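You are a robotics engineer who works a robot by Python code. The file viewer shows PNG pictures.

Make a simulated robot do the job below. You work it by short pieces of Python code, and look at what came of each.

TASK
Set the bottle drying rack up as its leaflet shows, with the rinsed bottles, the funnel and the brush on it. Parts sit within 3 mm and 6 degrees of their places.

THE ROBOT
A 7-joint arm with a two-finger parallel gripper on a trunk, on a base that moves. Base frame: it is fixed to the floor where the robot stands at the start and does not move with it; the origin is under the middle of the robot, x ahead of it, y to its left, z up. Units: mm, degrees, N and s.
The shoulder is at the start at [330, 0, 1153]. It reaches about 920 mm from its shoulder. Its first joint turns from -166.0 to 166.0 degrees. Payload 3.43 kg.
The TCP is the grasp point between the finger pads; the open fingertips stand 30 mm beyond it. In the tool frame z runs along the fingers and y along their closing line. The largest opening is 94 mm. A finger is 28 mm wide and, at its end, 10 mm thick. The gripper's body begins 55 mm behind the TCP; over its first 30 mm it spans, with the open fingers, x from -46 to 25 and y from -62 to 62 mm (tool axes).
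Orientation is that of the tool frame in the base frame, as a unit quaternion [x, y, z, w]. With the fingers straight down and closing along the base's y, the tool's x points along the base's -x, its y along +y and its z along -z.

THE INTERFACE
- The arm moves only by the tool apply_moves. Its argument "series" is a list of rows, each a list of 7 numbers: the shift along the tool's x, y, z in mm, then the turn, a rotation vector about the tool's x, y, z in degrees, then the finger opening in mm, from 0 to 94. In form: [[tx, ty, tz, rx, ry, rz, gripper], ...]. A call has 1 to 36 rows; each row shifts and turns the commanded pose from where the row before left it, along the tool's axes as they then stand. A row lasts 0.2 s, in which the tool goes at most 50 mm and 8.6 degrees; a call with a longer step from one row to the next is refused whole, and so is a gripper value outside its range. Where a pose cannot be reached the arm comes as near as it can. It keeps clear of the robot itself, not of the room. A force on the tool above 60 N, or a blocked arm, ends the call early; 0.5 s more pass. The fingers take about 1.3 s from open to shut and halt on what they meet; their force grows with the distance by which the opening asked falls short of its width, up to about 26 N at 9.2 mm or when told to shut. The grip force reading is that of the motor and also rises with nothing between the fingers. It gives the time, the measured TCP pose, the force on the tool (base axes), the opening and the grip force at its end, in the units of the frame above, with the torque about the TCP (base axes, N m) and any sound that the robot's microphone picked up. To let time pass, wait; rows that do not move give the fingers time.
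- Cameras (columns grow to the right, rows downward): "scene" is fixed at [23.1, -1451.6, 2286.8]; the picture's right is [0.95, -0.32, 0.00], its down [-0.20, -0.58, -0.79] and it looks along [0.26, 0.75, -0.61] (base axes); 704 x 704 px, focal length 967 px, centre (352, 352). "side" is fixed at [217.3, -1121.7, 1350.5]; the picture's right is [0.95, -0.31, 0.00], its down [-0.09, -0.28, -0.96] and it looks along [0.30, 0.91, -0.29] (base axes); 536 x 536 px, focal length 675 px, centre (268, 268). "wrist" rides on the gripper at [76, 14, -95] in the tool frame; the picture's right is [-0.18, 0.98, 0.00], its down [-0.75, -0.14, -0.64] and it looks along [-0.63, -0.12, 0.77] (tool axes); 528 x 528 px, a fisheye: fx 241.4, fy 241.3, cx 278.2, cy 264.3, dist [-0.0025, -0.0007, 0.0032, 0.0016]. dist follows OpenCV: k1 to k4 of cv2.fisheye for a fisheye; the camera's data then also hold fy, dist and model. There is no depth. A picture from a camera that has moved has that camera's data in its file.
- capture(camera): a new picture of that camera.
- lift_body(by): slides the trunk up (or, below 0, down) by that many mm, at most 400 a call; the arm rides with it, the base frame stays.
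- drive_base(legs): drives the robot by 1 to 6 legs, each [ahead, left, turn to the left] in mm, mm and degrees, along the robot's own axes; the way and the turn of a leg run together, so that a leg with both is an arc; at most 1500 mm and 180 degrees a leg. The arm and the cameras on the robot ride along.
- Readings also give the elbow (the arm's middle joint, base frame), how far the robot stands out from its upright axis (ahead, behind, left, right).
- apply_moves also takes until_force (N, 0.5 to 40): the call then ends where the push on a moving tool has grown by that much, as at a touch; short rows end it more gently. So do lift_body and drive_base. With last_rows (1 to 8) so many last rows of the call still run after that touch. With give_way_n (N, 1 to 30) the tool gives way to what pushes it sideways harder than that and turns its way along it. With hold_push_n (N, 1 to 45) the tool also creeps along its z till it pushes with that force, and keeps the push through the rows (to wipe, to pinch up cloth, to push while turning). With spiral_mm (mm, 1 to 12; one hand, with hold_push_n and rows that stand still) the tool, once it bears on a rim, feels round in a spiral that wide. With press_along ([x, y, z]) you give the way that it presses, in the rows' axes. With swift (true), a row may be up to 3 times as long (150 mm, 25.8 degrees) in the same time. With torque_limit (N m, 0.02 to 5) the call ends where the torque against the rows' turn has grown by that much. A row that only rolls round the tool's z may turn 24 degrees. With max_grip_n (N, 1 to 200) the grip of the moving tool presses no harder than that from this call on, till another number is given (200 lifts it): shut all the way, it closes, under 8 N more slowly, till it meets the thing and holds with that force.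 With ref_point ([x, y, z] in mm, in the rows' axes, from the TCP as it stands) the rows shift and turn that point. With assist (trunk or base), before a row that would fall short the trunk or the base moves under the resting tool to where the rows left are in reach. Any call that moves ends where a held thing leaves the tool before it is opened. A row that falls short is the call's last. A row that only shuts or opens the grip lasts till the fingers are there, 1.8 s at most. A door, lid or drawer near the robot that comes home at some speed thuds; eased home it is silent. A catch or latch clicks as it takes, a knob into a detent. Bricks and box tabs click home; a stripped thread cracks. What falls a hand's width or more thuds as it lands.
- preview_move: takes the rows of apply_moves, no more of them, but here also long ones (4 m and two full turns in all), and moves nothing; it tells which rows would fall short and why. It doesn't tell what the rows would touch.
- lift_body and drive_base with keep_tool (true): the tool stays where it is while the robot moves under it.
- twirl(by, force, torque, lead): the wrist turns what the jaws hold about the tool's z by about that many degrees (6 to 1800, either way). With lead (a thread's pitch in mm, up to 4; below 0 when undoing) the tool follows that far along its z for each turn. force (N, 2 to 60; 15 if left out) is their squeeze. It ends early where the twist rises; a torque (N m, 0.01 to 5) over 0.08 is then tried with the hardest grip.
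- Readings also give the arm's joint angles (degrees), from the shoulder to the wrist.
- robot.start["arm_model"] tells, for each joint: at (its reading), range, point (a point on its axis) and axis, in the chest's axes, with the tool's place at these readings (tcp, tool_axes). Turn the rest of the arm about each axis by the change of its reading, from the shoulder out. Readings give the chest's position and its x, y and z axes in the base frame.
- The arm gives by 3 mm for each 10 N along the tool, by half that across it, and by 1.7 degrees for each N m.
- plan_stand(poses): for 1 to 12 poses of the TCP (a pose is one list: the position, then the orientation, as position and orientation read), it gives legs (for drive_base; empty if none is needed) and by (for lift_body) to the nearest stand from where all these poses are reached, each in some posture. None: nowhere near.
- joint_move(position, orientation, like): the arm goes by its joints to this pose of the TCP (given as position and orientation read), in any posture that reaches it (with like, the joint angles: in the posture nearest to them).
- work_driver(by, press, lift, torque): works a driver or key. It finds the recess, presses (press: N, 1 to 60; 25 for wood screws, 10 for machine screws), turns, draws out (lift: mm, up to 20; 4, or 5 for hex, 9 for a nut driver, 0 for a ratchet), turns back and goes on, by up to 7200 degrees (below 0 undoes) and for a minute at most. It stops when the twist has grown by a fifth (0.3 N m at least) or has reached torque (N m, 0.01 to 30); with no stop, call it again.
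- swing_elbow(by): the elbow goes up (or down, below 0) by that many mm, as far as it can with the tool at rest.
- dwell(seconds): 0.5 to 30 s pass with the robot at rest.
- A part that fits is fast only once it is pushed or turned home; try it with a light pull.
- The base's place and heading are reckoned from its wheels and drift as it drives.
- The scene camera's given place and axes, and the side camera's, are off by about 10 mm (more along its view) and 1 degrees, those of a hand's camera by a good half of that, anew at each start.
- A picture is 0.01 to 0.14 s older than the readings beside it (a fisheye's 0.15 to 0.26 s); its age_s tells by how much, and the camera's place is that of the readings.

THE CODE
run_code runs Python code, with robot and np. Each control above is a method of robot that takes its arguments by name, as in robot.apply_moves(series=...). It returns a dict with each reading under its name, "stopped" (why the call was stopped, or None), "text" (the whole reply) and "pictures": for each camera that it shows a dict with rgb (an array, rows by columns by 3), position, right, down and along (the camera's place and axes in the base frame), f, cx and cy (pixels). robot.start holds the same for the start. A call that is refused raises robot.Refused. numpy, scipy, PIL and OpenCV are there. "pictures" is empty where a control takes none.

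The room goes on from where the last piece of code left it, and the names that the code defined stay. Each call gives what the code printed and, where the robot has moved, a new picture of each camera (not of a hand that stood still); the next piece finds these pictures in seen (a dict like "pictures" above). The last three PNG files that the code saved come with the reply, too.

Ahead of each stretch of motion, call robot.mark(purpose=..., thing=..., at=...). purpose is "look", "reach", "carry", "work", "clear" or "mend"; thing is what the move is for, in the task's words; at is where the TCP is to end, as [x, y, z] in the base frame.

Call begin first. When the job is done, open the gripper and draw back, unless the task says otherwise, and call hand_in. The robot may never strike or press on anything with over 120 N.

Request:
begin()

```text
The code runs in /workdir/runs/start0.
time_s: 0.0
position: [371.5, -399.7, 1116.7]
orientation: [0.0, 1.0, 0.0, 0.0]
ft_force: [0.4, 0.0, 0.3]
wrist_torque: [-0.03, -0.02, 0.03]
width: 94.1
finger_force: 0.0
joint angles: [140.5, 100.0, -65.0, 127.7, 113.7, -102.8, -7.9]
elbow: [72.6, -258.7, 1232.5]
trunk travel left (down, up): [-348.0, 262.0]
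robot x, y, heading: [1.3, -0.7, 0.1]
stands out: [548.0, 450.0, 290.0, 461.0]
chest position: [330.2, -0.1, 1152.1]
chest axes: [[1.0, 0.0, 0.0], [0.0, 1.0, 0.0001], [0.0, -0.0001, 1.0]]
at 0 s; pictures: scene, wrist, side
```

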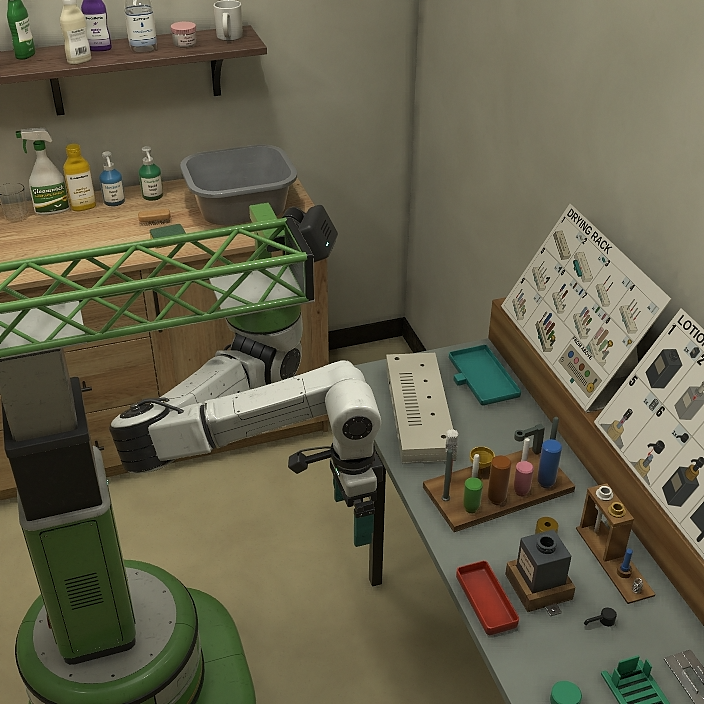

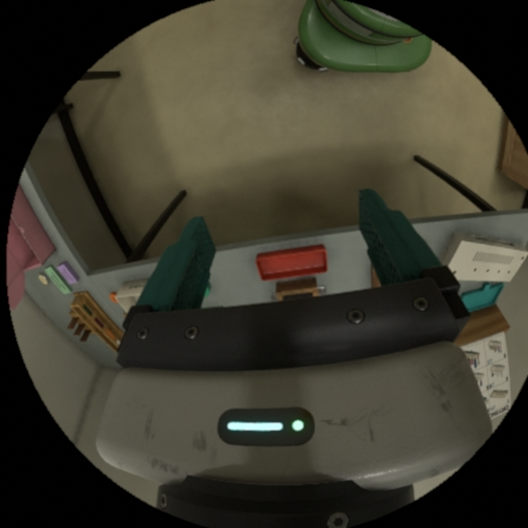

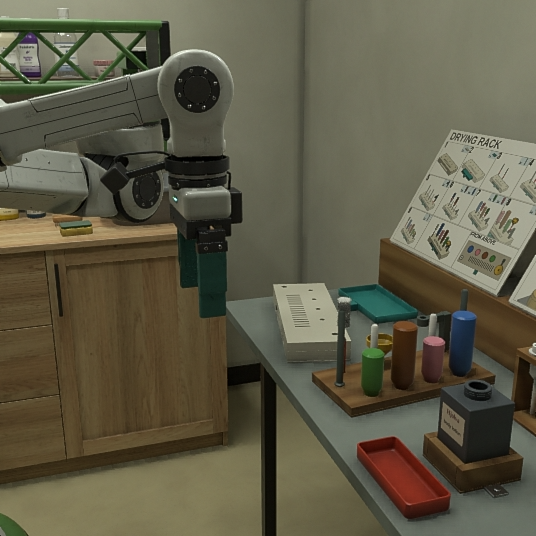

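```python
from PIL import Image
import cv2, os
print(os.getcwd())
print(robot.start.keys())
print(robot.start['arm_model'])
P=robot.start['pictures']
for k,v in P.items():
    print(k,{a:(b if a!='rgb' else b.shape) for a,b in v.items()})
def crop(p,box,s,name):
    im=Image.fromarray(p['rgb'] if isinstance(p,dict) else p).crop(box)
    im=im.resize((int(im.width*s),int(im.height*s)),Image.LANCZOS); im.save(name)
crop(P['scene'],(490,195,690,420),5,'a.png')
crop(P['side'],(380,120,536,300),6,'b.png')
crop(P['scene'],(370,330,600,550),5,'c.png')
```

```text
/workdir/runs/start0
dict_keys(['stopped', 'text', 'time_s', 'position', 'orientation', 'ft_force', 'wrist_torque', 'width', 'finger_force', 'joint angles', 'elbow', 'trunk travel left (down, up)', 'robot x, y, heading', 'stands out', 'chest position', 'chest axes', 'pictures', 'arm_model'])
{'at': [140.48, 100.05, -65.05, 127.66, 113.69, -102.84, -7.88], 'range': [[-164.0, 164.0], [-66.0, 124.0], [-147.0, 147.0], [2.0, 147.0], [-164.0, 164.0], [-115.0, 115.0], [-172.0, 172.0]], 'point': [[-0.1, 0.1, 100.2], [-0.1, 0.1, 0.2], [-84.6, -69.6, 19.7], [-258.1, -256.8, 80.6], [-164.5, -304.5, 118.7], [42.7, -398.4, 168.4], [42.7, -398.4, 98.4]], 'axis': [[0.0, -0.0001, -1.0], [-0.6363, 0.7714, -0.0001], [-0.7596, -0.6265, 0.1745], [-0.1464, 0.4262, 0.8927], [0.9658, -0.1337, 0.2223], [-0.1372, -0.9905, 0.0003], [0.0001, -0.0003, -1.0]], 'slides': [False, False, False, False, False, False, False], 'tcp': [42.8, -398.5, -36.6], 'tool_axes': [[-1.0, 0.0002, -0.0001], [0.0002, 1.0, -0.0003], [0.0001, -0.0003, -1.0]]}
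scene {'position': array([   23.1, -1451.6,  2286.8]), 'right': array([ 0.9459, -0.3243,  0.    ]), 'down': array([-0.1989, -0.58  , -0.79  ]), 'along': array([ 0.2562,  0.7472, -0.6132]), 'f': 967.1, 'cx': 352.0, 'cy': 352.0, 'age_s': 0.045, 'rgb': (704, 704, 3)}
wrist {'position': array([ 298.1, -385.6, 1209.9]), 'right': array([1.850e-01, 9.828e-01, 2.000e-04]), 'down': array([ 0.754 , -0.142 ,  0.6414]), 'along': array([ 0.6303, -0.1185, -0.7672]), 'f': 241.4, 'cx': 278.2, 'cy': 264.3, 'fy': 241.3, 'dist': array([-0.0025, -0.0007,  0.0032,  0.0016]), 'model': 'fisheye', 'age_s': 0.182, 'rgb': (528, 528, 3)}
side {'position': array([  217.3, -1121.7,  1350.5]), 'right': array([ 0.9507, -0.3101,  0.    ]), 'down': array([-0.0905, -0.2776, -0.9564]), 'along': array([ 0.2966,  0.9093, -0.292 ]), 'f': 674.9, 'cx': 268.0, 'cy': 268.0, 'age_s': 0.048, 'rgb': (536, 536, 3)}
at 0 s; pictures: a.png, b.png, c.png
```

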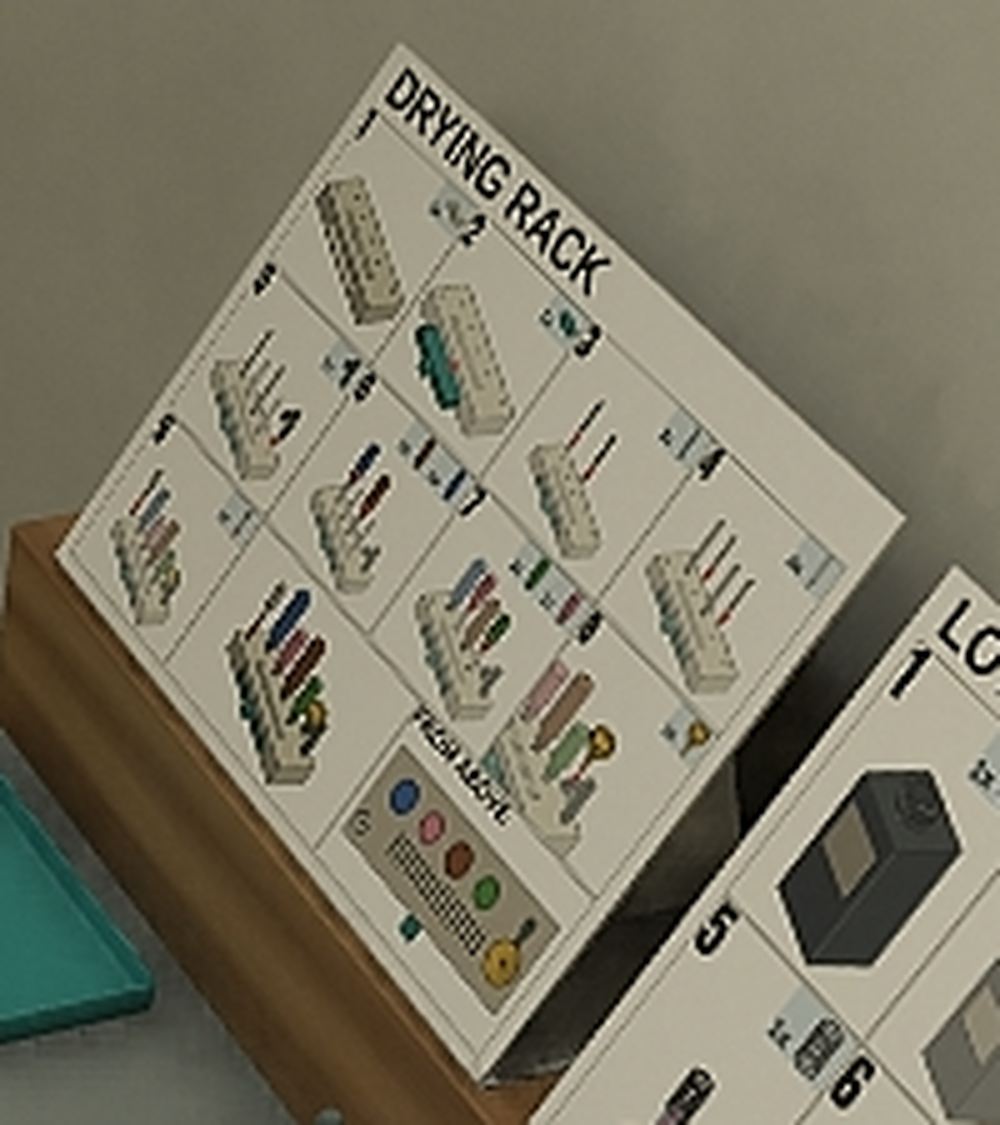

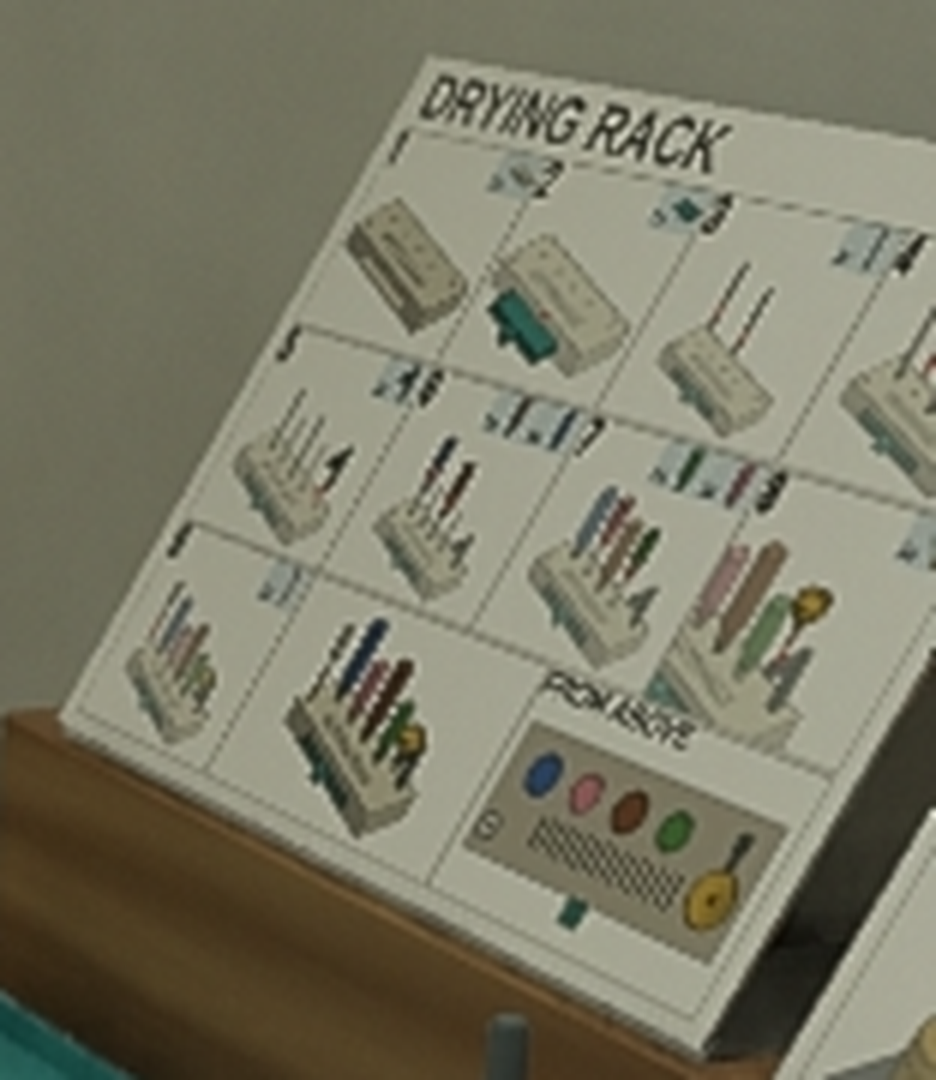

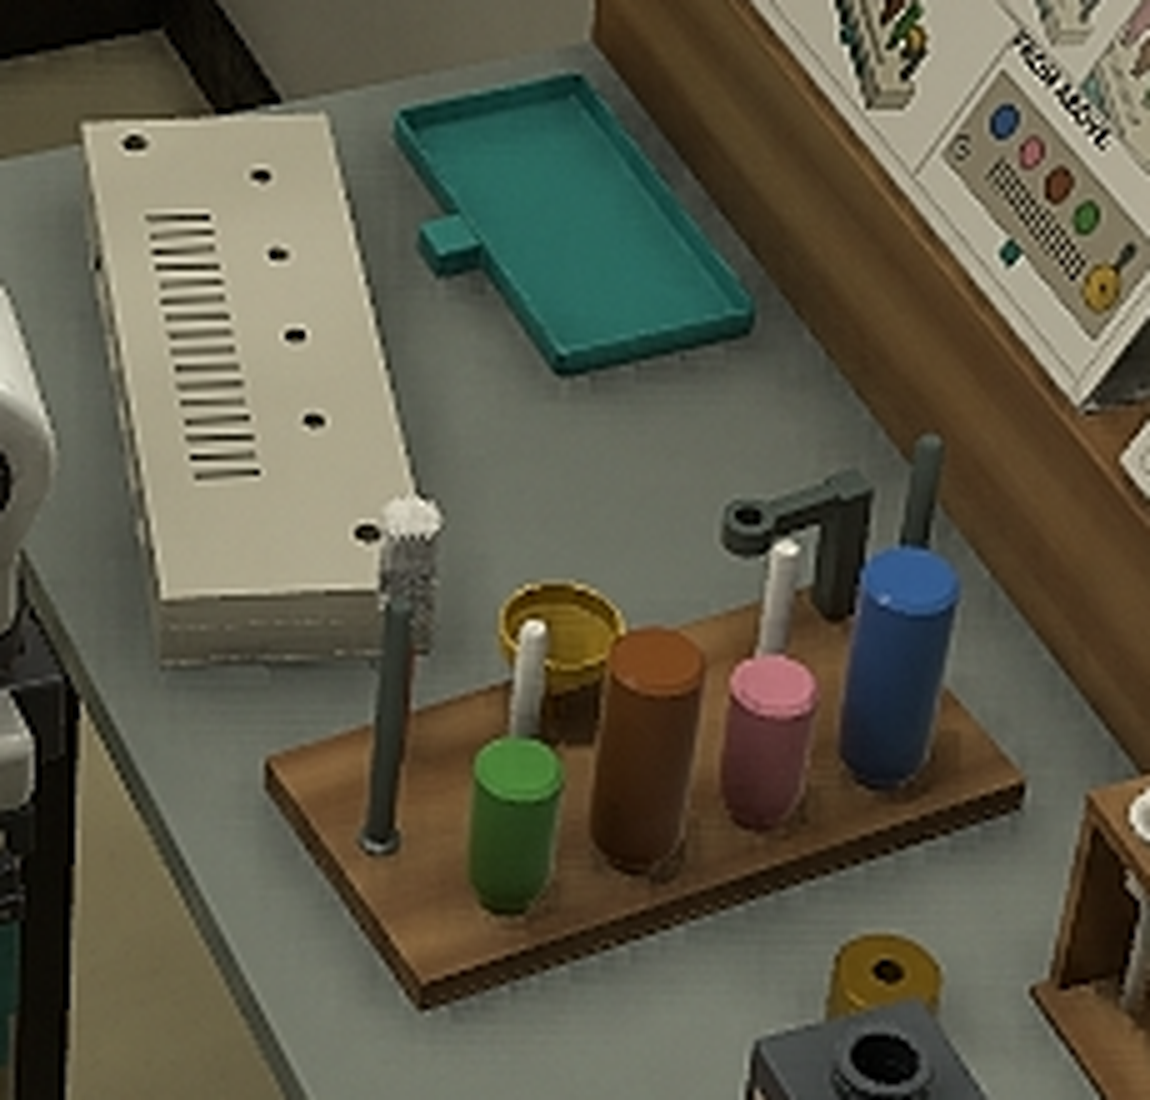

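```python
def cap(c):
    r=robot.capture(camera=c); return r['pictures'][c]
def avg(c,n=8):
    ps=[cap(c) for i in range(n)]
    p=dict(ps[0]); p['f32']=np.mean([q['rgb'].astype(np.float32) for q in ps],0); p['rgb']=np.clip(p['f32']+.5,0,255).astype(np.uint8)
    return p
S0=avg('scene'); D0=avg('side'); W0=avg('wrist')
print(np.abs(S0['rgb'].astype(int)-P['scene']['rgb']).mean(), np.abs(D0['rgb'].astype(int)-P['side']['rgb']).mean())
src=np.float32([[490+400/5,195+42/5],[490+906/5,195+518/5],[490+480/5,195+1082/5],[490+55/5,195+555/5]])-0.5
H=cv2.getPerspectiveTransform(src,np.float32([[0,0],[1300,0],[1300,1000],[0,1000]]))
Image.fromarray(cv2.warpPerspective(S0['rgb'],H,(1300,1000),flags=cv2.INTER_CUBIC)).save('a.png')
crop(D0,(260,270,510,430),6,'b.png')
print(robot.capture(camera='side')['text'])
```

```text
0.6511768519714187 0.6393336489195812
taken
at 0 s; pictures: a.png, b.png
```

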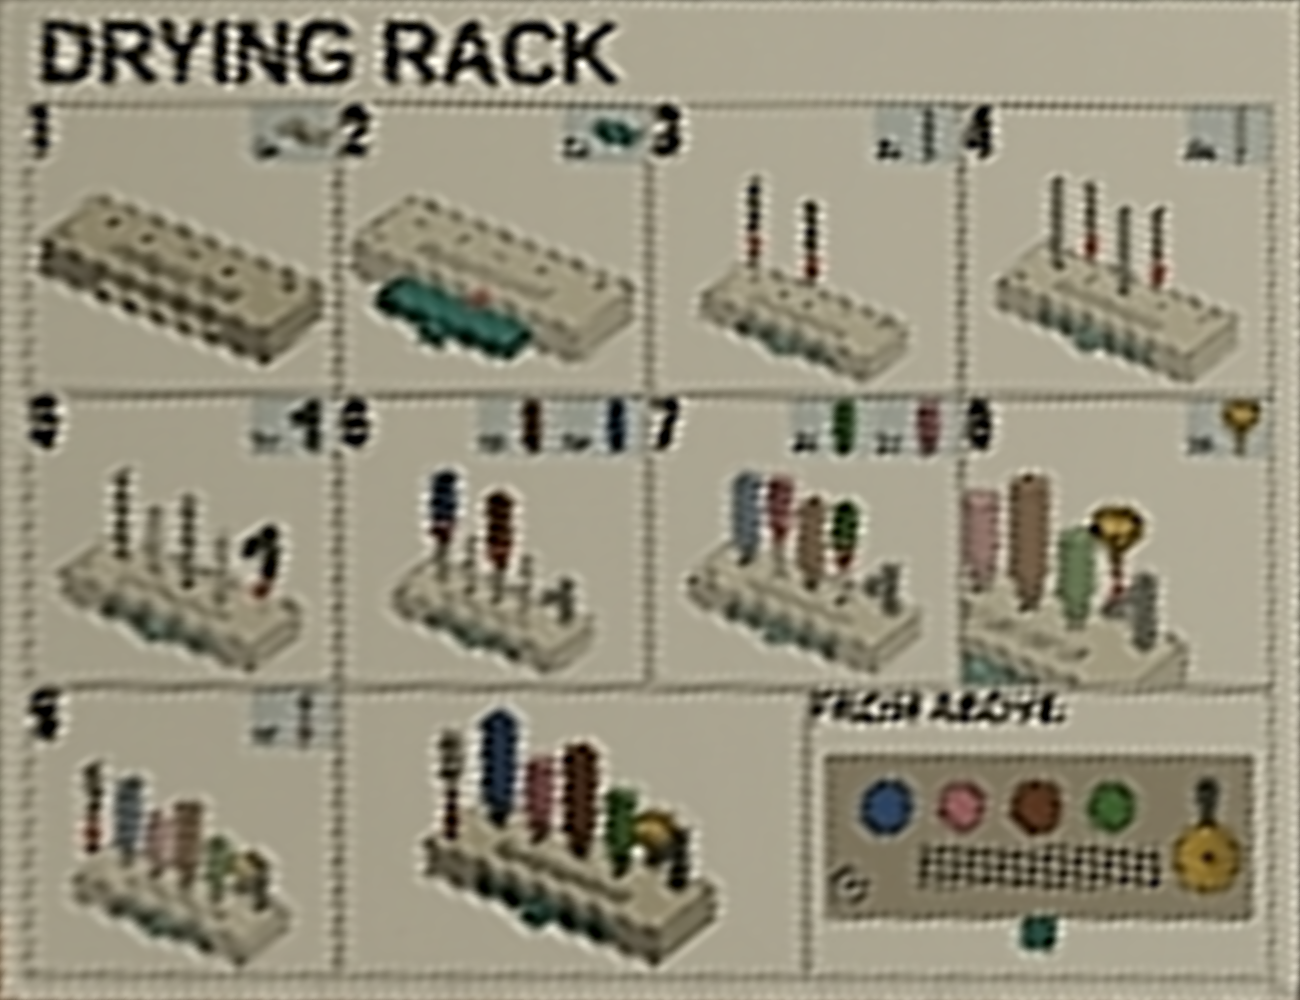

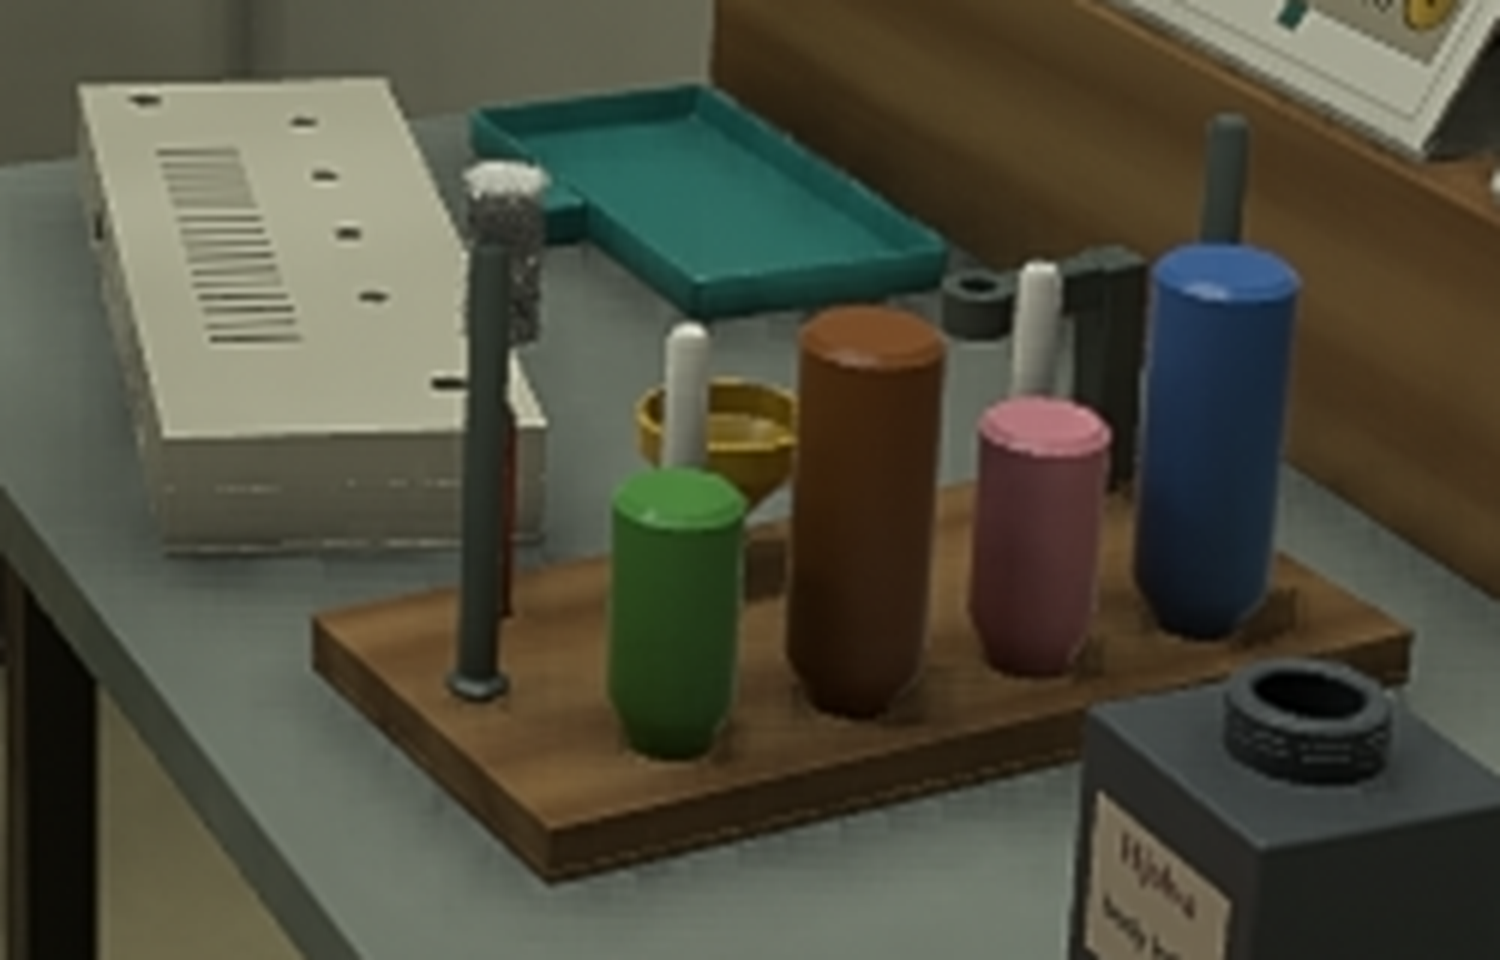

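```python
from scipy.spatial.transform import Rotation as Rot
from scipy.optimize import least_squares
np.set_printoptions(precision=2,suppress=True,linewidth=160)
def camR(p): 
    R=np.array([p['right'],p['down'],p['along']],float).T
    u,s,vt=np.linalg.svd(R); return u@vt
def ray_cam(p,uv):
    u,v=uv
    if p.get('model')=='fisheye':
        x=(u-p['cx'])/p['f']; y=(v-p['cy'])/p['fy']; td=np.hypot(x,y); k=p['dist']; t=td
        for i in range(20): t=td/(1+k[0]*t**2+k[1]*t**4+k[2]*t**6+k[3]*t**8)
        s=np.sin(t)/max(td,1e-9); return np.array([x*s,y*s,np.cos(t)])
    d=np.array([(u-p['cx'])/p['f'],(v-p['cy'])/p['f'],1.]); return d/np.linalg.norm(d)
def ray(p,uv): return np.array(p['position'],float), camR(p)@ray_cam(p,uv)
def proj_cam(p,c):
    c=np.asarray(c,float)
    if p.get('model')=='fisheye':
        r=np.hypot(c[...,0],c[...,1]); t=np.arctan2(r,c[...,2]); k=p['dist']
        td=t*(1+k[0]*t**2+k[1]*t**4+k[2]*t**6+k[3]*t**8); s=td/np.maximum(r,1e-9)
        return np.stack([p['cx']+p['f']*c[...,0]*s,p['cy']+p['fy']*c[...,1]*s],-1)
    return np.stack([p['cx']+p['f']*c[...,0]/c[...,2],p['cy']+p['f']*c[...,1]/c[...,2]],-1)
def proj(p,X): return proj_cam(p,(np.asarray(X,float)-p['position'])@camR(p))
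def tri(obs):
    A=np.zeros((3,3));b=np.zeros(3)
    for p,uv in obs:
        o,d=ray(p,uv); M=np.eye(3)-np.outer(d,d); A+=M;b+=M@o
    X=np.linalg.solve(A,b)
    return X,[np.round(proj(p,X)-uv,1) for p,uv in obs]
def onz(p,uv,z):
    o,d=ray(p,uv); return o+d*(z-o[2])/d[2]
sc=lambda x,y:np.array([370+x/5-.5,330+y/5-.5]); sd=lambda x,y:np.array([260+x/6-.5,270+y/6-.5])
pts={'bFL':((82,124),(78,85)),'bBL':((326,114),(387,79)),'bFR':((160,599),(164,437)),'bFRlow':((161,666),(167,555)),
'hBrush':((134,143),(145,100)),'h1':((261,176),(303,122)),'h2':((278,254),(325,176)),'h3':((295,335),(348,233)),'h4':((314,420),(373,297)),'h5':((368,533),(449,384)),
'tBL':((579,74),(703,86)),'tFL':((397,112),(472,111)),'tFR':((560,354),(697,284)),'tBR':((752,306),(946,246)),
'wA':((265,762),(313,620)),'wB':((421,988),(551,830)),'wC':((1025,779),(1412,633)),'wBlow':((421,1010),(551,882)),
'green':((518,767),(679,496)),'brown':((656,660),(872,336)),'pink':((774,684),(1045,424)),'blue':((910,579),(1226,270)),
'pegS1':((534,626),(688,329)),'pegS2':((787,546),(1040,268)),'pegL2':((929,440),(1228,120)),'pegL1':((398,604),(490,246)),'pegL1c':((379,841),(478,684)),
'brush':((412,517),(505,178)),'ring':((748,516),(978,286)),'post':((850,482),(1118,257)),'funnel':((562,625),(722,412))}
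for k,(a,b) in pts.items():
    print(k,*tri([(S0,sc(*a)),(D0,sd(*b))]))
crop(S0,(280,420,400,560),7,'a.png'); crop(D0,(90,130,260,330),5,'b.png'); crop(W0,(0,0,528,528),2,'c.png')
print(proj(S0,[371.5,-399.7,1116.7]),proj(D0,[371.5,-399.7,1116.7]))
```

```text
bFL [676.83 230.77 878.89] [array([-3.1,  0.4]), array([ 3.3, -0.4])]
bBL [789.41 202.39 878.16] [array([-3.3,  0.1]), array([ 3.5, -0.2])]
bFR [598.02 -79.82 874.54] [array([-2.6,  0.3]), array([ 3. , -0.3])]
bFRlow [598.54 -82.4  837.48] [array([-2.6,  0.3]), array([ 3.1, -0.3])]
hBrush [696.2  211.67 876.95] [array([-3. ,  0.3]), array([ 3.2, -0.3])]
h1 [742.99 169.9  876.79] [array([-3.4,  0.2]), array([ 3.6, -0.3])]
h2 [729.39 115.11 876.  ] [array([-3.3,  0.2]), array([ 3.6, -0.2])]
h3 [715.23  59.74 875.93] [array([-3.2,  0.1]), array([ 3.6, -0.2])]
h4 [701.7    4.99 874.79] [array([-3.3,  0.1]), array([ 3.7, -0.2])]
h5 [695.83 -69.47 874.48] [array([-3.3,  0. ]), array([ 3.8, -0.1])]
tBL [931.37 220.72 854.53] [array([-3.5, -0.2]), array([3.7, 0. ])]
tFL [834.06 220.53 854.98] [array([-3.8,  0.1]), array([ 4. , -0.2])]
tFR [835.82  36.27 851.17] [array([-3.7, -0.2]), array([4.1, 0.1])]
tBR [933.09  37.92 852.61] [array([-3.8, -0.5]), array([4.2, 0.3])]
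wA [ 614.37 -159.54  849.04] [array([-2.6,  0.1]), array([ 3.2, -0.2])]
wB [ 624.7  -295.53  851.67] [array([-2.8, -0.1]), array([3.6, 0. ])]
wC [ 906.97 -263.62  846.67] [array([-4.2, -1.2]), array([5.5, 1.1])]
wBlow [ 626.87 -292.74  835.15] [array([-2.9, -0.1]), array([3.7, 0. ])]
green [ 678.16 -255.18  918.2 ] [array([-3.3, -0.2]), array([4.2, 0.1])]
brown [ 736.64 -248.75  952.76] [array([-3.7, -0.4]), array([4.6, 0.3])]
pink [ 794.03 -244.8   918.21] [array([-3.7, -0.6]), array([4.7, 0.5])]
blue [ 852.34 -238.77  953.26] [array([-4.2, -0.9]), array([5.3, 0.6])]
pegS1 [ 703.94 -207.8   943.57] [array([-3.6, -0.2]), array([4.4, 0.1])]
pegS2 [ 820.97 -195.95  942.38] [array([-4.1, -0.6]), array([5. , 0.4])]
pegL2 [ 883.29 -190.08  977.62] [array([-4.3, -0.9]), array([5.3, 0.6])]
pegL1 [ 642.93 -209.62  975.55] [array([-3.2, -0. ]), array([ 4. , -0.1])]
pegL1c [ 638.89 -219.35  853.7 ] [array([-3., -0.]), array([ 3.7, -0.1])]
brush [ 666.83 -167.02  977.44] [array([-3.4, -0. ]), array([ 4.2, -0.1])]
ring [ 826.66 -154.94  921.31] [array([-3.9, -0.6]), array([4.7, 0.3])]
post [ 875.88 -151.1   922.98] [array([-3.8, -0.7]), array([4.6, 0.5])]
funnel [ 736.71 -170.16  899.84] [array([-3.9, -0.3]), array([4.7, 0.1])]
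[344.96 500.7 ] [200.29 276.08]
at 0 s; pictures: a.png, b.png, c.png
```

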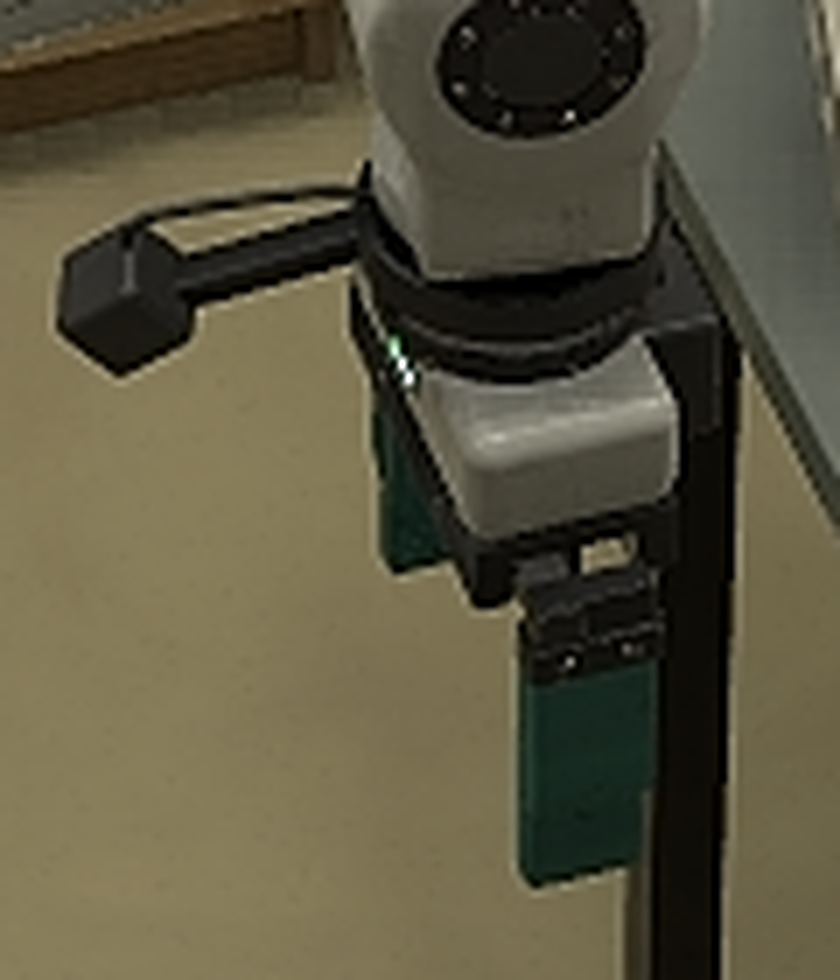

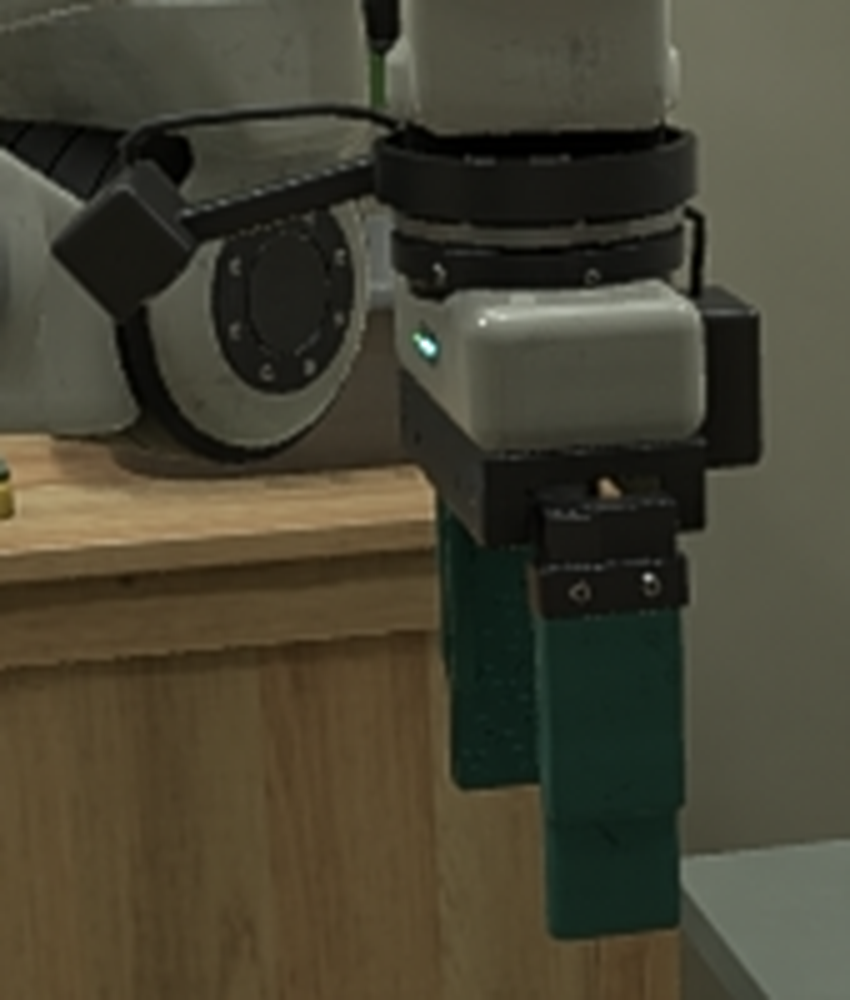

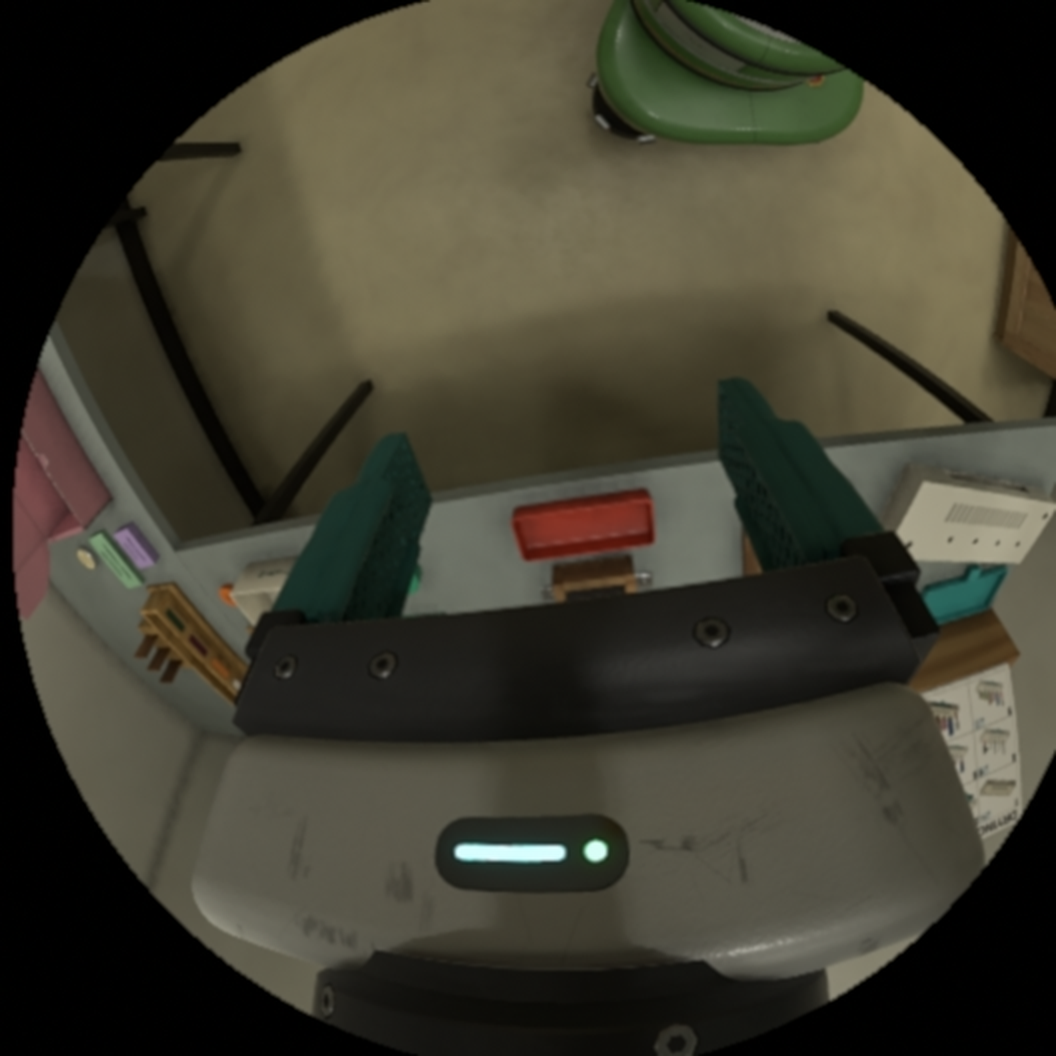

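```python
def Rdown(yaw): return Rot.from_euler('z',yaw,degrees=True)*Rot.from_quat([0,1,0,0])
def pose(p,yaw): return [float(x) for x in p]+[float(x) for x in Rdown(yaw).as_quat()]
print('tips',proj(S0,[[357.5,-456.7,1086.7],[385.5,-456.7,1086.7]]),proj(D0,[[357.5,-456.7,1086.7],[385.5,-456.7,1086.7]]))
print('table edge',onz(S0,sc(25,552),835),onz(S0,sc(305,1095),835),onz(D0,sd(0,485),835),onz(D0,sd(360,955),835))
poses=[pose([820,128,868],0),pose([520,105,868],-14),pose([625,78,868],-14),pose([640,-215,970],6),pose([883,-190,970],6),pose([743,170,1000],-14),pose([743,170,1140],-14),pose([696,-70,950],-14),pose([852,-240,950],6),pose([640,-215,1100],6),pose([696,211,1080],-14)]
print(robot.plan_stand(poses=poses))
```

```text
tips [[348.08 540.13]
 [364.39 535.85]] [[199.95 319.33]
 [225.28 316.41]]
table edge [574.45   4.45 835.  ] [ 572.11 -319.96  835.  ] [562.39 -12.52 835.  ] [ 562.09 -308.76  835.  ]
{'stopped': None, 'text': 'legs: []\nby: 0.0', 'legs': [], 'by': 0.0, 'pictures': {}}
at 0 s; pictures: scene, wrist, side
```

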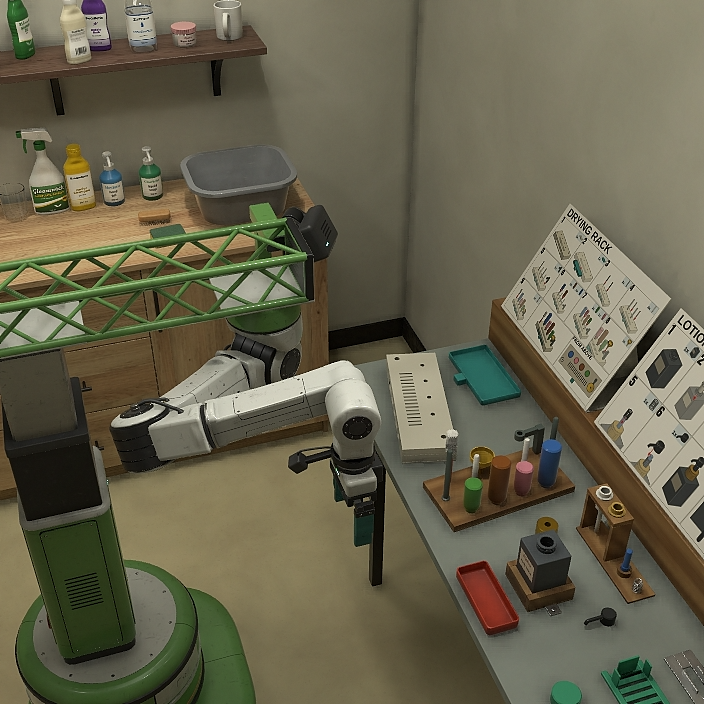

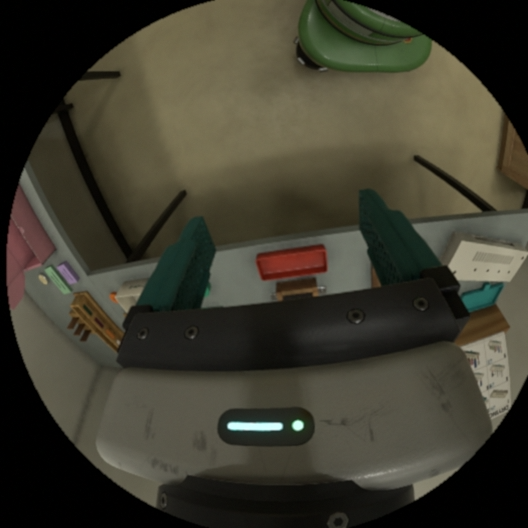

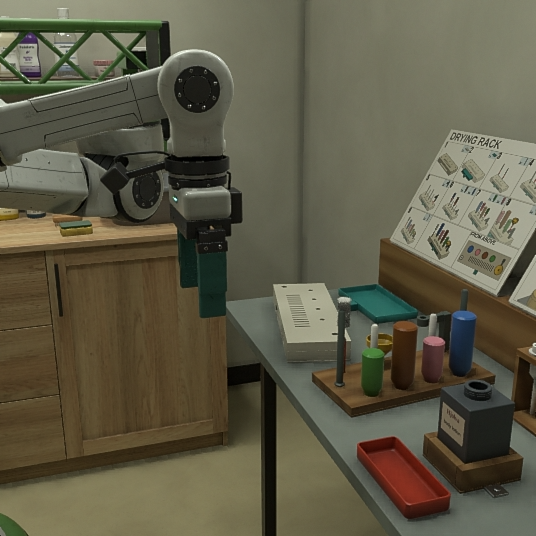

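```python
from scipy.spatial.transform import Slerp
last=robot.start
def curpose(r=None):
    r=r or last
    return np.array(r['position'],float),Rot.from_quat(r['orientation'])
def rows_from(p0,R0,seq):
    rows=[]
    for p,R,g in seq:
        p=np.asarray(p,float)
        rows.append([*map(float,R0.inv().apply(p-p0)),*map(float,(R0.inv()*R).as_rotvec(degrees=True)),float(g)])
        p0,R0=p,R
    return rows
def preview(seq):
    p0,R0=curpose()
    r=robot.preview_move(series=rows_from(p0,R0,[(p,Rdown(y) if np.isscalar(y) else y,50) for p,y in seq]))
    print(r['text'])
preview([([620,-230,1080],0),([720,0,1040],0),([820,128,950],0),([820,128,868],0),([820,128,950],0),([520,105,950],-14),([520,105,868],-14),([625,78,868],-14),([625,78,1050],-14),([640,-215,1050],6),([640,-215,970],6),([640,-215,1100],6),([743,170,1100],-14)])
```

```text
would fall short: row 6, 7, 8, 9, 10, 11, 12, 13 (row 6: joint 4 at its end (1 is at the shoulder); short by 127.0 mm and 6.0 degrees; another posture of the arm reaches the last pose; with assist the robot looks for a place from which the rows are in reach)
at 0 s; pictures: scene, wrist, side
```

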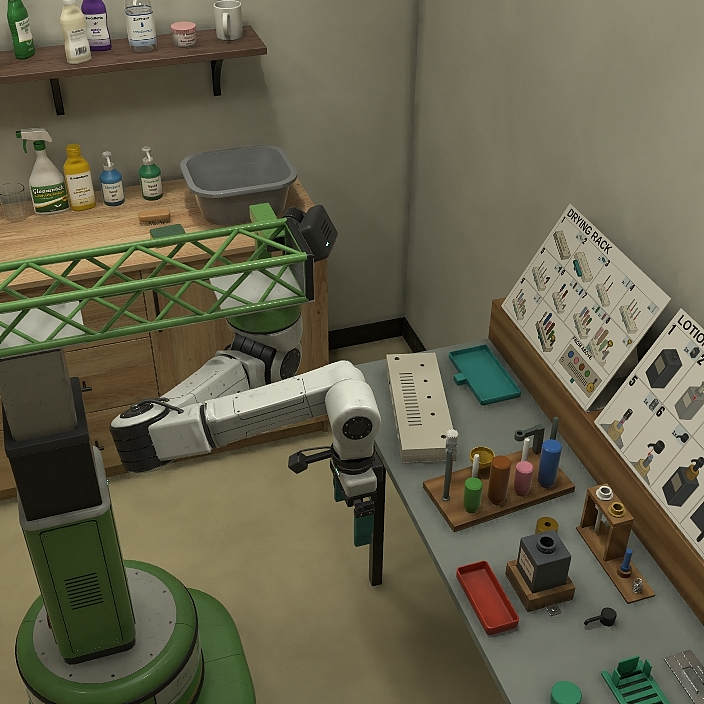

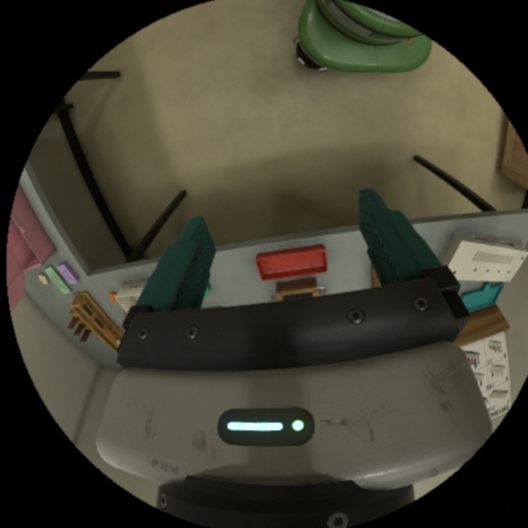

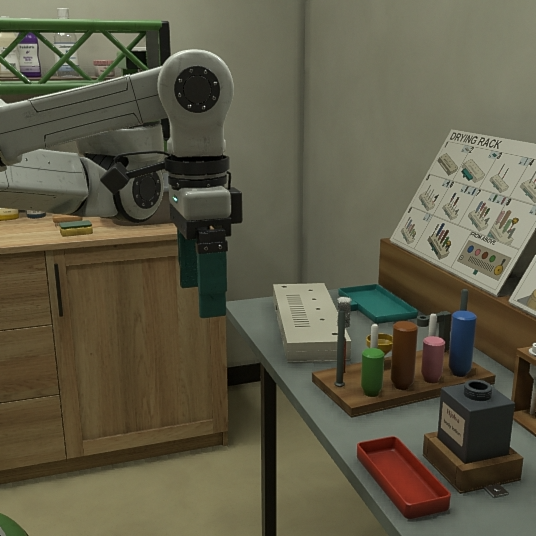

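```python
robot.mark(purpose='reach',thing='drip tray of the drying rack',at=[291,-570,1117])
last=robot.drive_base(legs=[[-80,-170,0]])
print(last['text'])
preview([([620,-300,1070],0),([720,0,1040],0),([820,128,950],0),([820,128,868],0),([820,128,950],0),([510,105,950],-14),([510,105,868],-14),([625,78,868],-14),([625,78,1050],-14),([640,-215,1050],6),([640,-215,970],6),([640,-215,1100],6),([743,170,1100],-14),([883,-190,1050],6),([883,-190,970],6)])
```

```text
time_s: 1.9
position: [293.3, -571.1, 1115.7]
orientation: [0.0, 1.0, 0.0, 0.0]
ft_force: [0.0, 0.5, -0.4]
wrist_torque: [0.01, -0.03, -0.03]
width: 94.1
finger_force: 0.0
joint angles: [140.5, 100.0, -65.0, 127.6, 113.7, -102.8, -7.9]
elbow: [-7.0, -430.5, 1232.1]
trunk travel left (down, up): [-348.0, 262.0]
robot x, y, heading: [-80.1, -173.6, 0.3]
stands out: [548.0, 450.0, 336.0, 461.0]
chest position: [251.7, -172.1, 1152.5]
chest axes: [[1.0, 0.0001, 0.0], [-0.0001, 1.0, 0.0], [0.0, 0.0, 1.0]]
every row is in reach
at 2 s; pictures: scene, wrist, side
```

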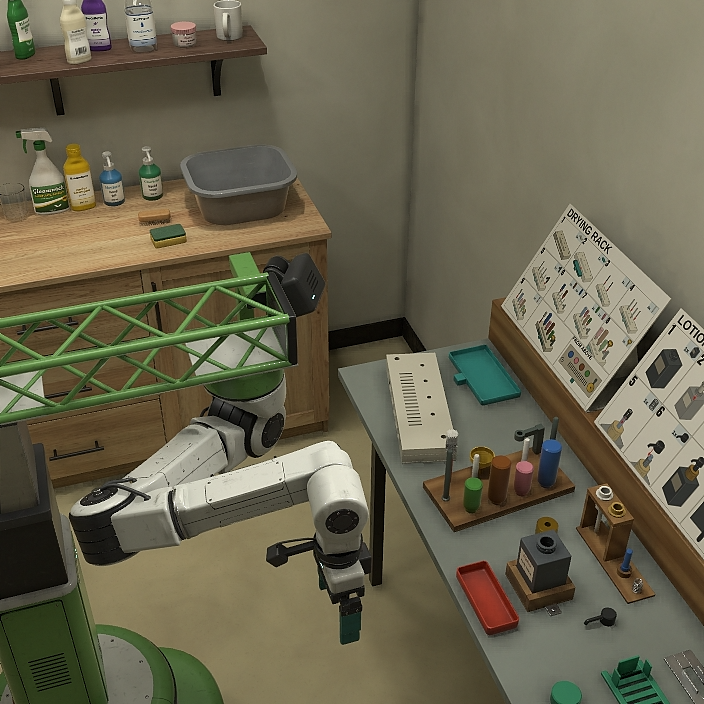

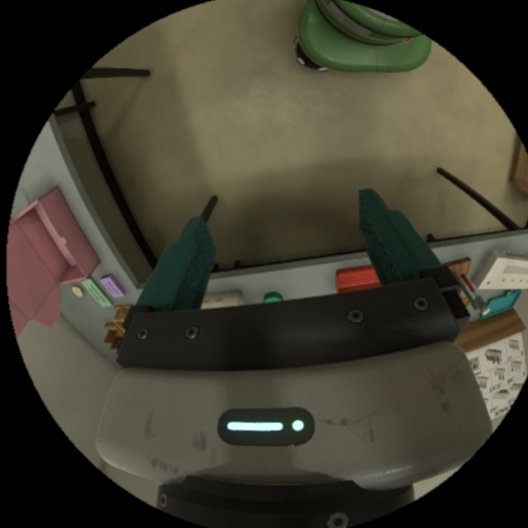

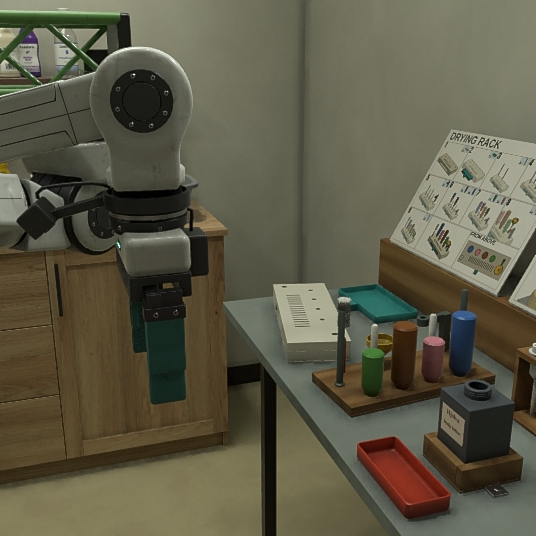

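```python
AM=robot.start['arm_model']
def fk(r):
    q=np.array(r['joint angles'])-np.array(AM['at'])
    p=np.array(AM['tcp']); R=Rot.from_matrix(np.array(AM['tool_axes']).T)
    for i in range(6,-1,-1):
        a=np.array(AM['axis'][i]); a/=np.linalg.norm(a); Q=Rot.from_rotvec(a*q[i],degrees=True); c=np.array(AM['point'][i])
        p=c+Q.apply(p-c); R=Q*R
    C=Rot.from_matrix(np.array(r['chest axes']).T)
    return np.array(r['chest position'])+C.apply(p), C*R
print(fk(last)[0], last['position'])
for i in range(4):
    r=robot.capture(camera='wrist'); p=r['pictures']['wrist']; print(p['position'],p['along'].tolist(),p['right'].tolist(),[k for k in r.keys()])
print(seen['wrist']['position'], W0['position'], last['orientation'], last['pictures'].keys())
V={}
def snap(name,n=4):
    V[name]=dict(w=avg('wrist',n),s=avg('scene',2),d=avg('side',2),r={k:v for k,v in last.items() if k!='pictures'},cmd=(CMD[0].copy(),CMD[1]) if 'CMD' in globals() else None)
    return V[name]
snap('v0')
```

```text
[ 294.57 -570.86 1116.1 ] [293.3, -571.1, 1115.7]
[ 218.4 -556.5 1210.9] [0.6321, -0.1194, -0.7656] [0.1857, 0.9826, -0.0001] ['stopped', 'text', 'taken', 'pictures']
[ 218.4 -556.5 1210.9] [0.6321, -0.1194, -0.7656] [0.1857, 0.9826, -0.0001] ['stopped', 'text', 'taken', 'pictures']
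[ 218.4 -556.5 1210.9] [0.6321, -0.1194, -0.7656] [0.1857, 0.9826, -0.0001] ['stopped', 'text', 'taken', 'pictures']
[ 218.4 -556.5 1210.9] [0.6321, -0.1194, -0.7656] [0.1857, 0.9826, -0.0001] ['stopped', 'text', 'taken', 'pictures']
[ 218.4 -556.5 1210.9] [ 298.1 -385.6 1209.9] [0.0, 1.0, 0.0, 0.0] dict_keys([])
at 2 s; pictures: none, as the robot has not moved
```

```python
CMD=[np.array([294.2,-570.8,1115.9]),Rdown(0)]; G=94.
def fillet(pts,rad):
    pts=[np.asarray(p,float) for p in pts]; out=[pts[0]]
    for i in range(1,len(pts)-1):
        a,b,c=pts[i-1],pts[i],pts[i+1]; la=np.linalg.norm(a-b); lc=np.linalg.norm(c-b)
        r_=rad[i-1] if hasattr(rad,'__len__') else rad
        ra=min(r_,la*(1 if i==1 else .5)); rc=min(r_,lc*(1 if i==len(pts)-2 else .5))
        A=b+(a-b)/la*ra; C=b+(c-b)/lc*rc
        for t in np.linspace(0,1,15): out.append((1-t)**2*A+2*t*(1-t)*b+t*t*C)
    out.append(pts[-1]); return np.array(out)
def plan(wps,R=None,g=None,step=42,rad=40,rwin=(0,1),gwin=(0,1),acc=14):
    p0,R0=CMD; R=R0 if R is None else (Rdown(R) if np.isscalar(R) else R); g=G if g is None else g
    C=fillet([p0]+list(wps),rad); s=np.r_[0,np.cumsum(np.linalg.norm(np.diff(C,axis=0),axis=1))]; L=max(s[-1],1e-6)
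    sl=Slerp([0,1],Rot.concatenate([R0,R]))
    for n in range(1,200):
        v=np.array([min(step,acc*(i+.7),acc*(n-i-.3)) for i in range(n)])
        if v.sum()<L: continue
        u=np.cumsum(v)/v.sum(); f=np.clip((u-rwin[0])/(rwin[1]-rwin[0]),0,1)
        if np.max(np.diff(np.r_[0,f]))*np.degrees((R0.inv()*R).magnitude())<=8.4: break
    fg=np.clip((u-gwin[0])/(gwin[1]-gwin[0]),0,1)
    gs=[]; gl=G
    for k in range(n):
        gk=G+(g-G)*fg[k]
        if abs(gk-g)<4 and fg[k]>0: gk=g
        elif abs(gk-gl)<4: gk=gl
        gs.append(gk); gl=gk
    return [(np.array([np.interp(u[k]*L,s,C[:,j]) for j in range(3)]),sl(f[k]),gs[k]) for k in range(n)]
def show(r=None):
    r=r or last
    e=(Rot.from_quat(r['orientation'])*Rdown(0).inv()).as_euler('xyz',degrees=True)
    print('t',r['time_s'],'pos',r['position'],'cmd',CMD[0],'eul',e,'F',r['ft_force'],'T',r['wrist_torque'],'w',r['width'],'ff',r['finger_force'],'stop',r['stopped'])
    std=('time_s','position','orientation','ft_force:','wrist_torque','width','finger_force','joint angles','elbow','trunk travel','robot x','stands out','chest')
    ex=[l for l in r['text'].split('\n') if not l.startswith(std)]
    if ex: print('   ',ex)
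LOG=[]
def run(seq,**kw):
    global last,G
    for i in range(0,len(seq),36):
        part=seq[i:i+36]
        last=robot.apply_moves(series=rows_from(CMD[0],CMD[1],part),**kw)
        CMD[0],CMD[1],G=np.array(part[-1][0],float),part[-1][1],part[-1][2]
        LOG.append(({k:v for k,v in last.items() if k!='pictures'},CMD[0].copy(),CMD[1]))
        show()
        if last['stopped']: 
            CMD[0]=np.array(last['position'],float); break
    return last
def go(wps,R=None,g=None,step=42,rad=40,rwin=(0,1),gwin=(0,1),acc=14,**kw):
    return run(plan(wps,R,g,step,rad,rwin,gwin,acc),**kw)
robot.mark(purpose='reach',thing='drip tray of the drying rack',at=[815,128,930])
go([[610,-170,1070]],g=70)
print(last['text']); print(last['pictures'].keys())
snap('v1'); print(fk(last)[0],V['v1']['w']['position'])
crop(V['v1']['w'],(130,130,528,400),4,'a.png')
```

```text
t 4.0 pos [424.7, -405.4, 1099.5] cmd [ 610. -170. 1070.] eul [ 0.   -0.11 -0.11] F [0.9, 0.6, -0.4] T [-0.01, 0.03, -0.02] w 82.7 ff 0.1 stop None
    ["out of reach, approached as far as the arm can: row 7 (row 7: the arm would meet the robot's body; short by 24.0 mm and 0.0 degrees)", "joints allow a turn about the tool's z of: [0.0, -200.0]"]
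time_s: 4.0
position: [424.7, -405.4, 1099.5]
orientation: [0.001, 1.0, 0.0, 0.001]
ft_force: [0.9, 0.6, -0.4]
wrist_torque: [-0.01, 0.03, -0.02]
width: 82.7
finger_force: 0.1
joint angles: [127.4, 119.0, -63.7, 146.7, 126.9, -78.8, 22.6]
elbow: [86.4, -443.0, 1345.9]
out of reach, approached as far as the arm can: row 7 (row 7: the arm would meet the robot's body; short by 24.0 mm and 0.0 degrees)
joints allow a turn about the tool's z of: [0.0, -200.0]
trunk travel left (down, up): [-348.0, 262.0]
robot x, y, heading: [-79.9, -173.4, 0.3]
stands out: [550.0, 450.0, 336.0, 354.0]
chest position: [250.6, -171.4, 1152.0]
chest axes: [[1.0, 0.0002, 0.0], [-0.0002, 1.0, 0.0], [0.0, 0.0, 1.0]]
dict_keys([])
[ 424.08 -405.35 1100.54] [ 347.8 -392.5 1193.9]
at 4 s; pictures: scene, wrist, side, a.png
```

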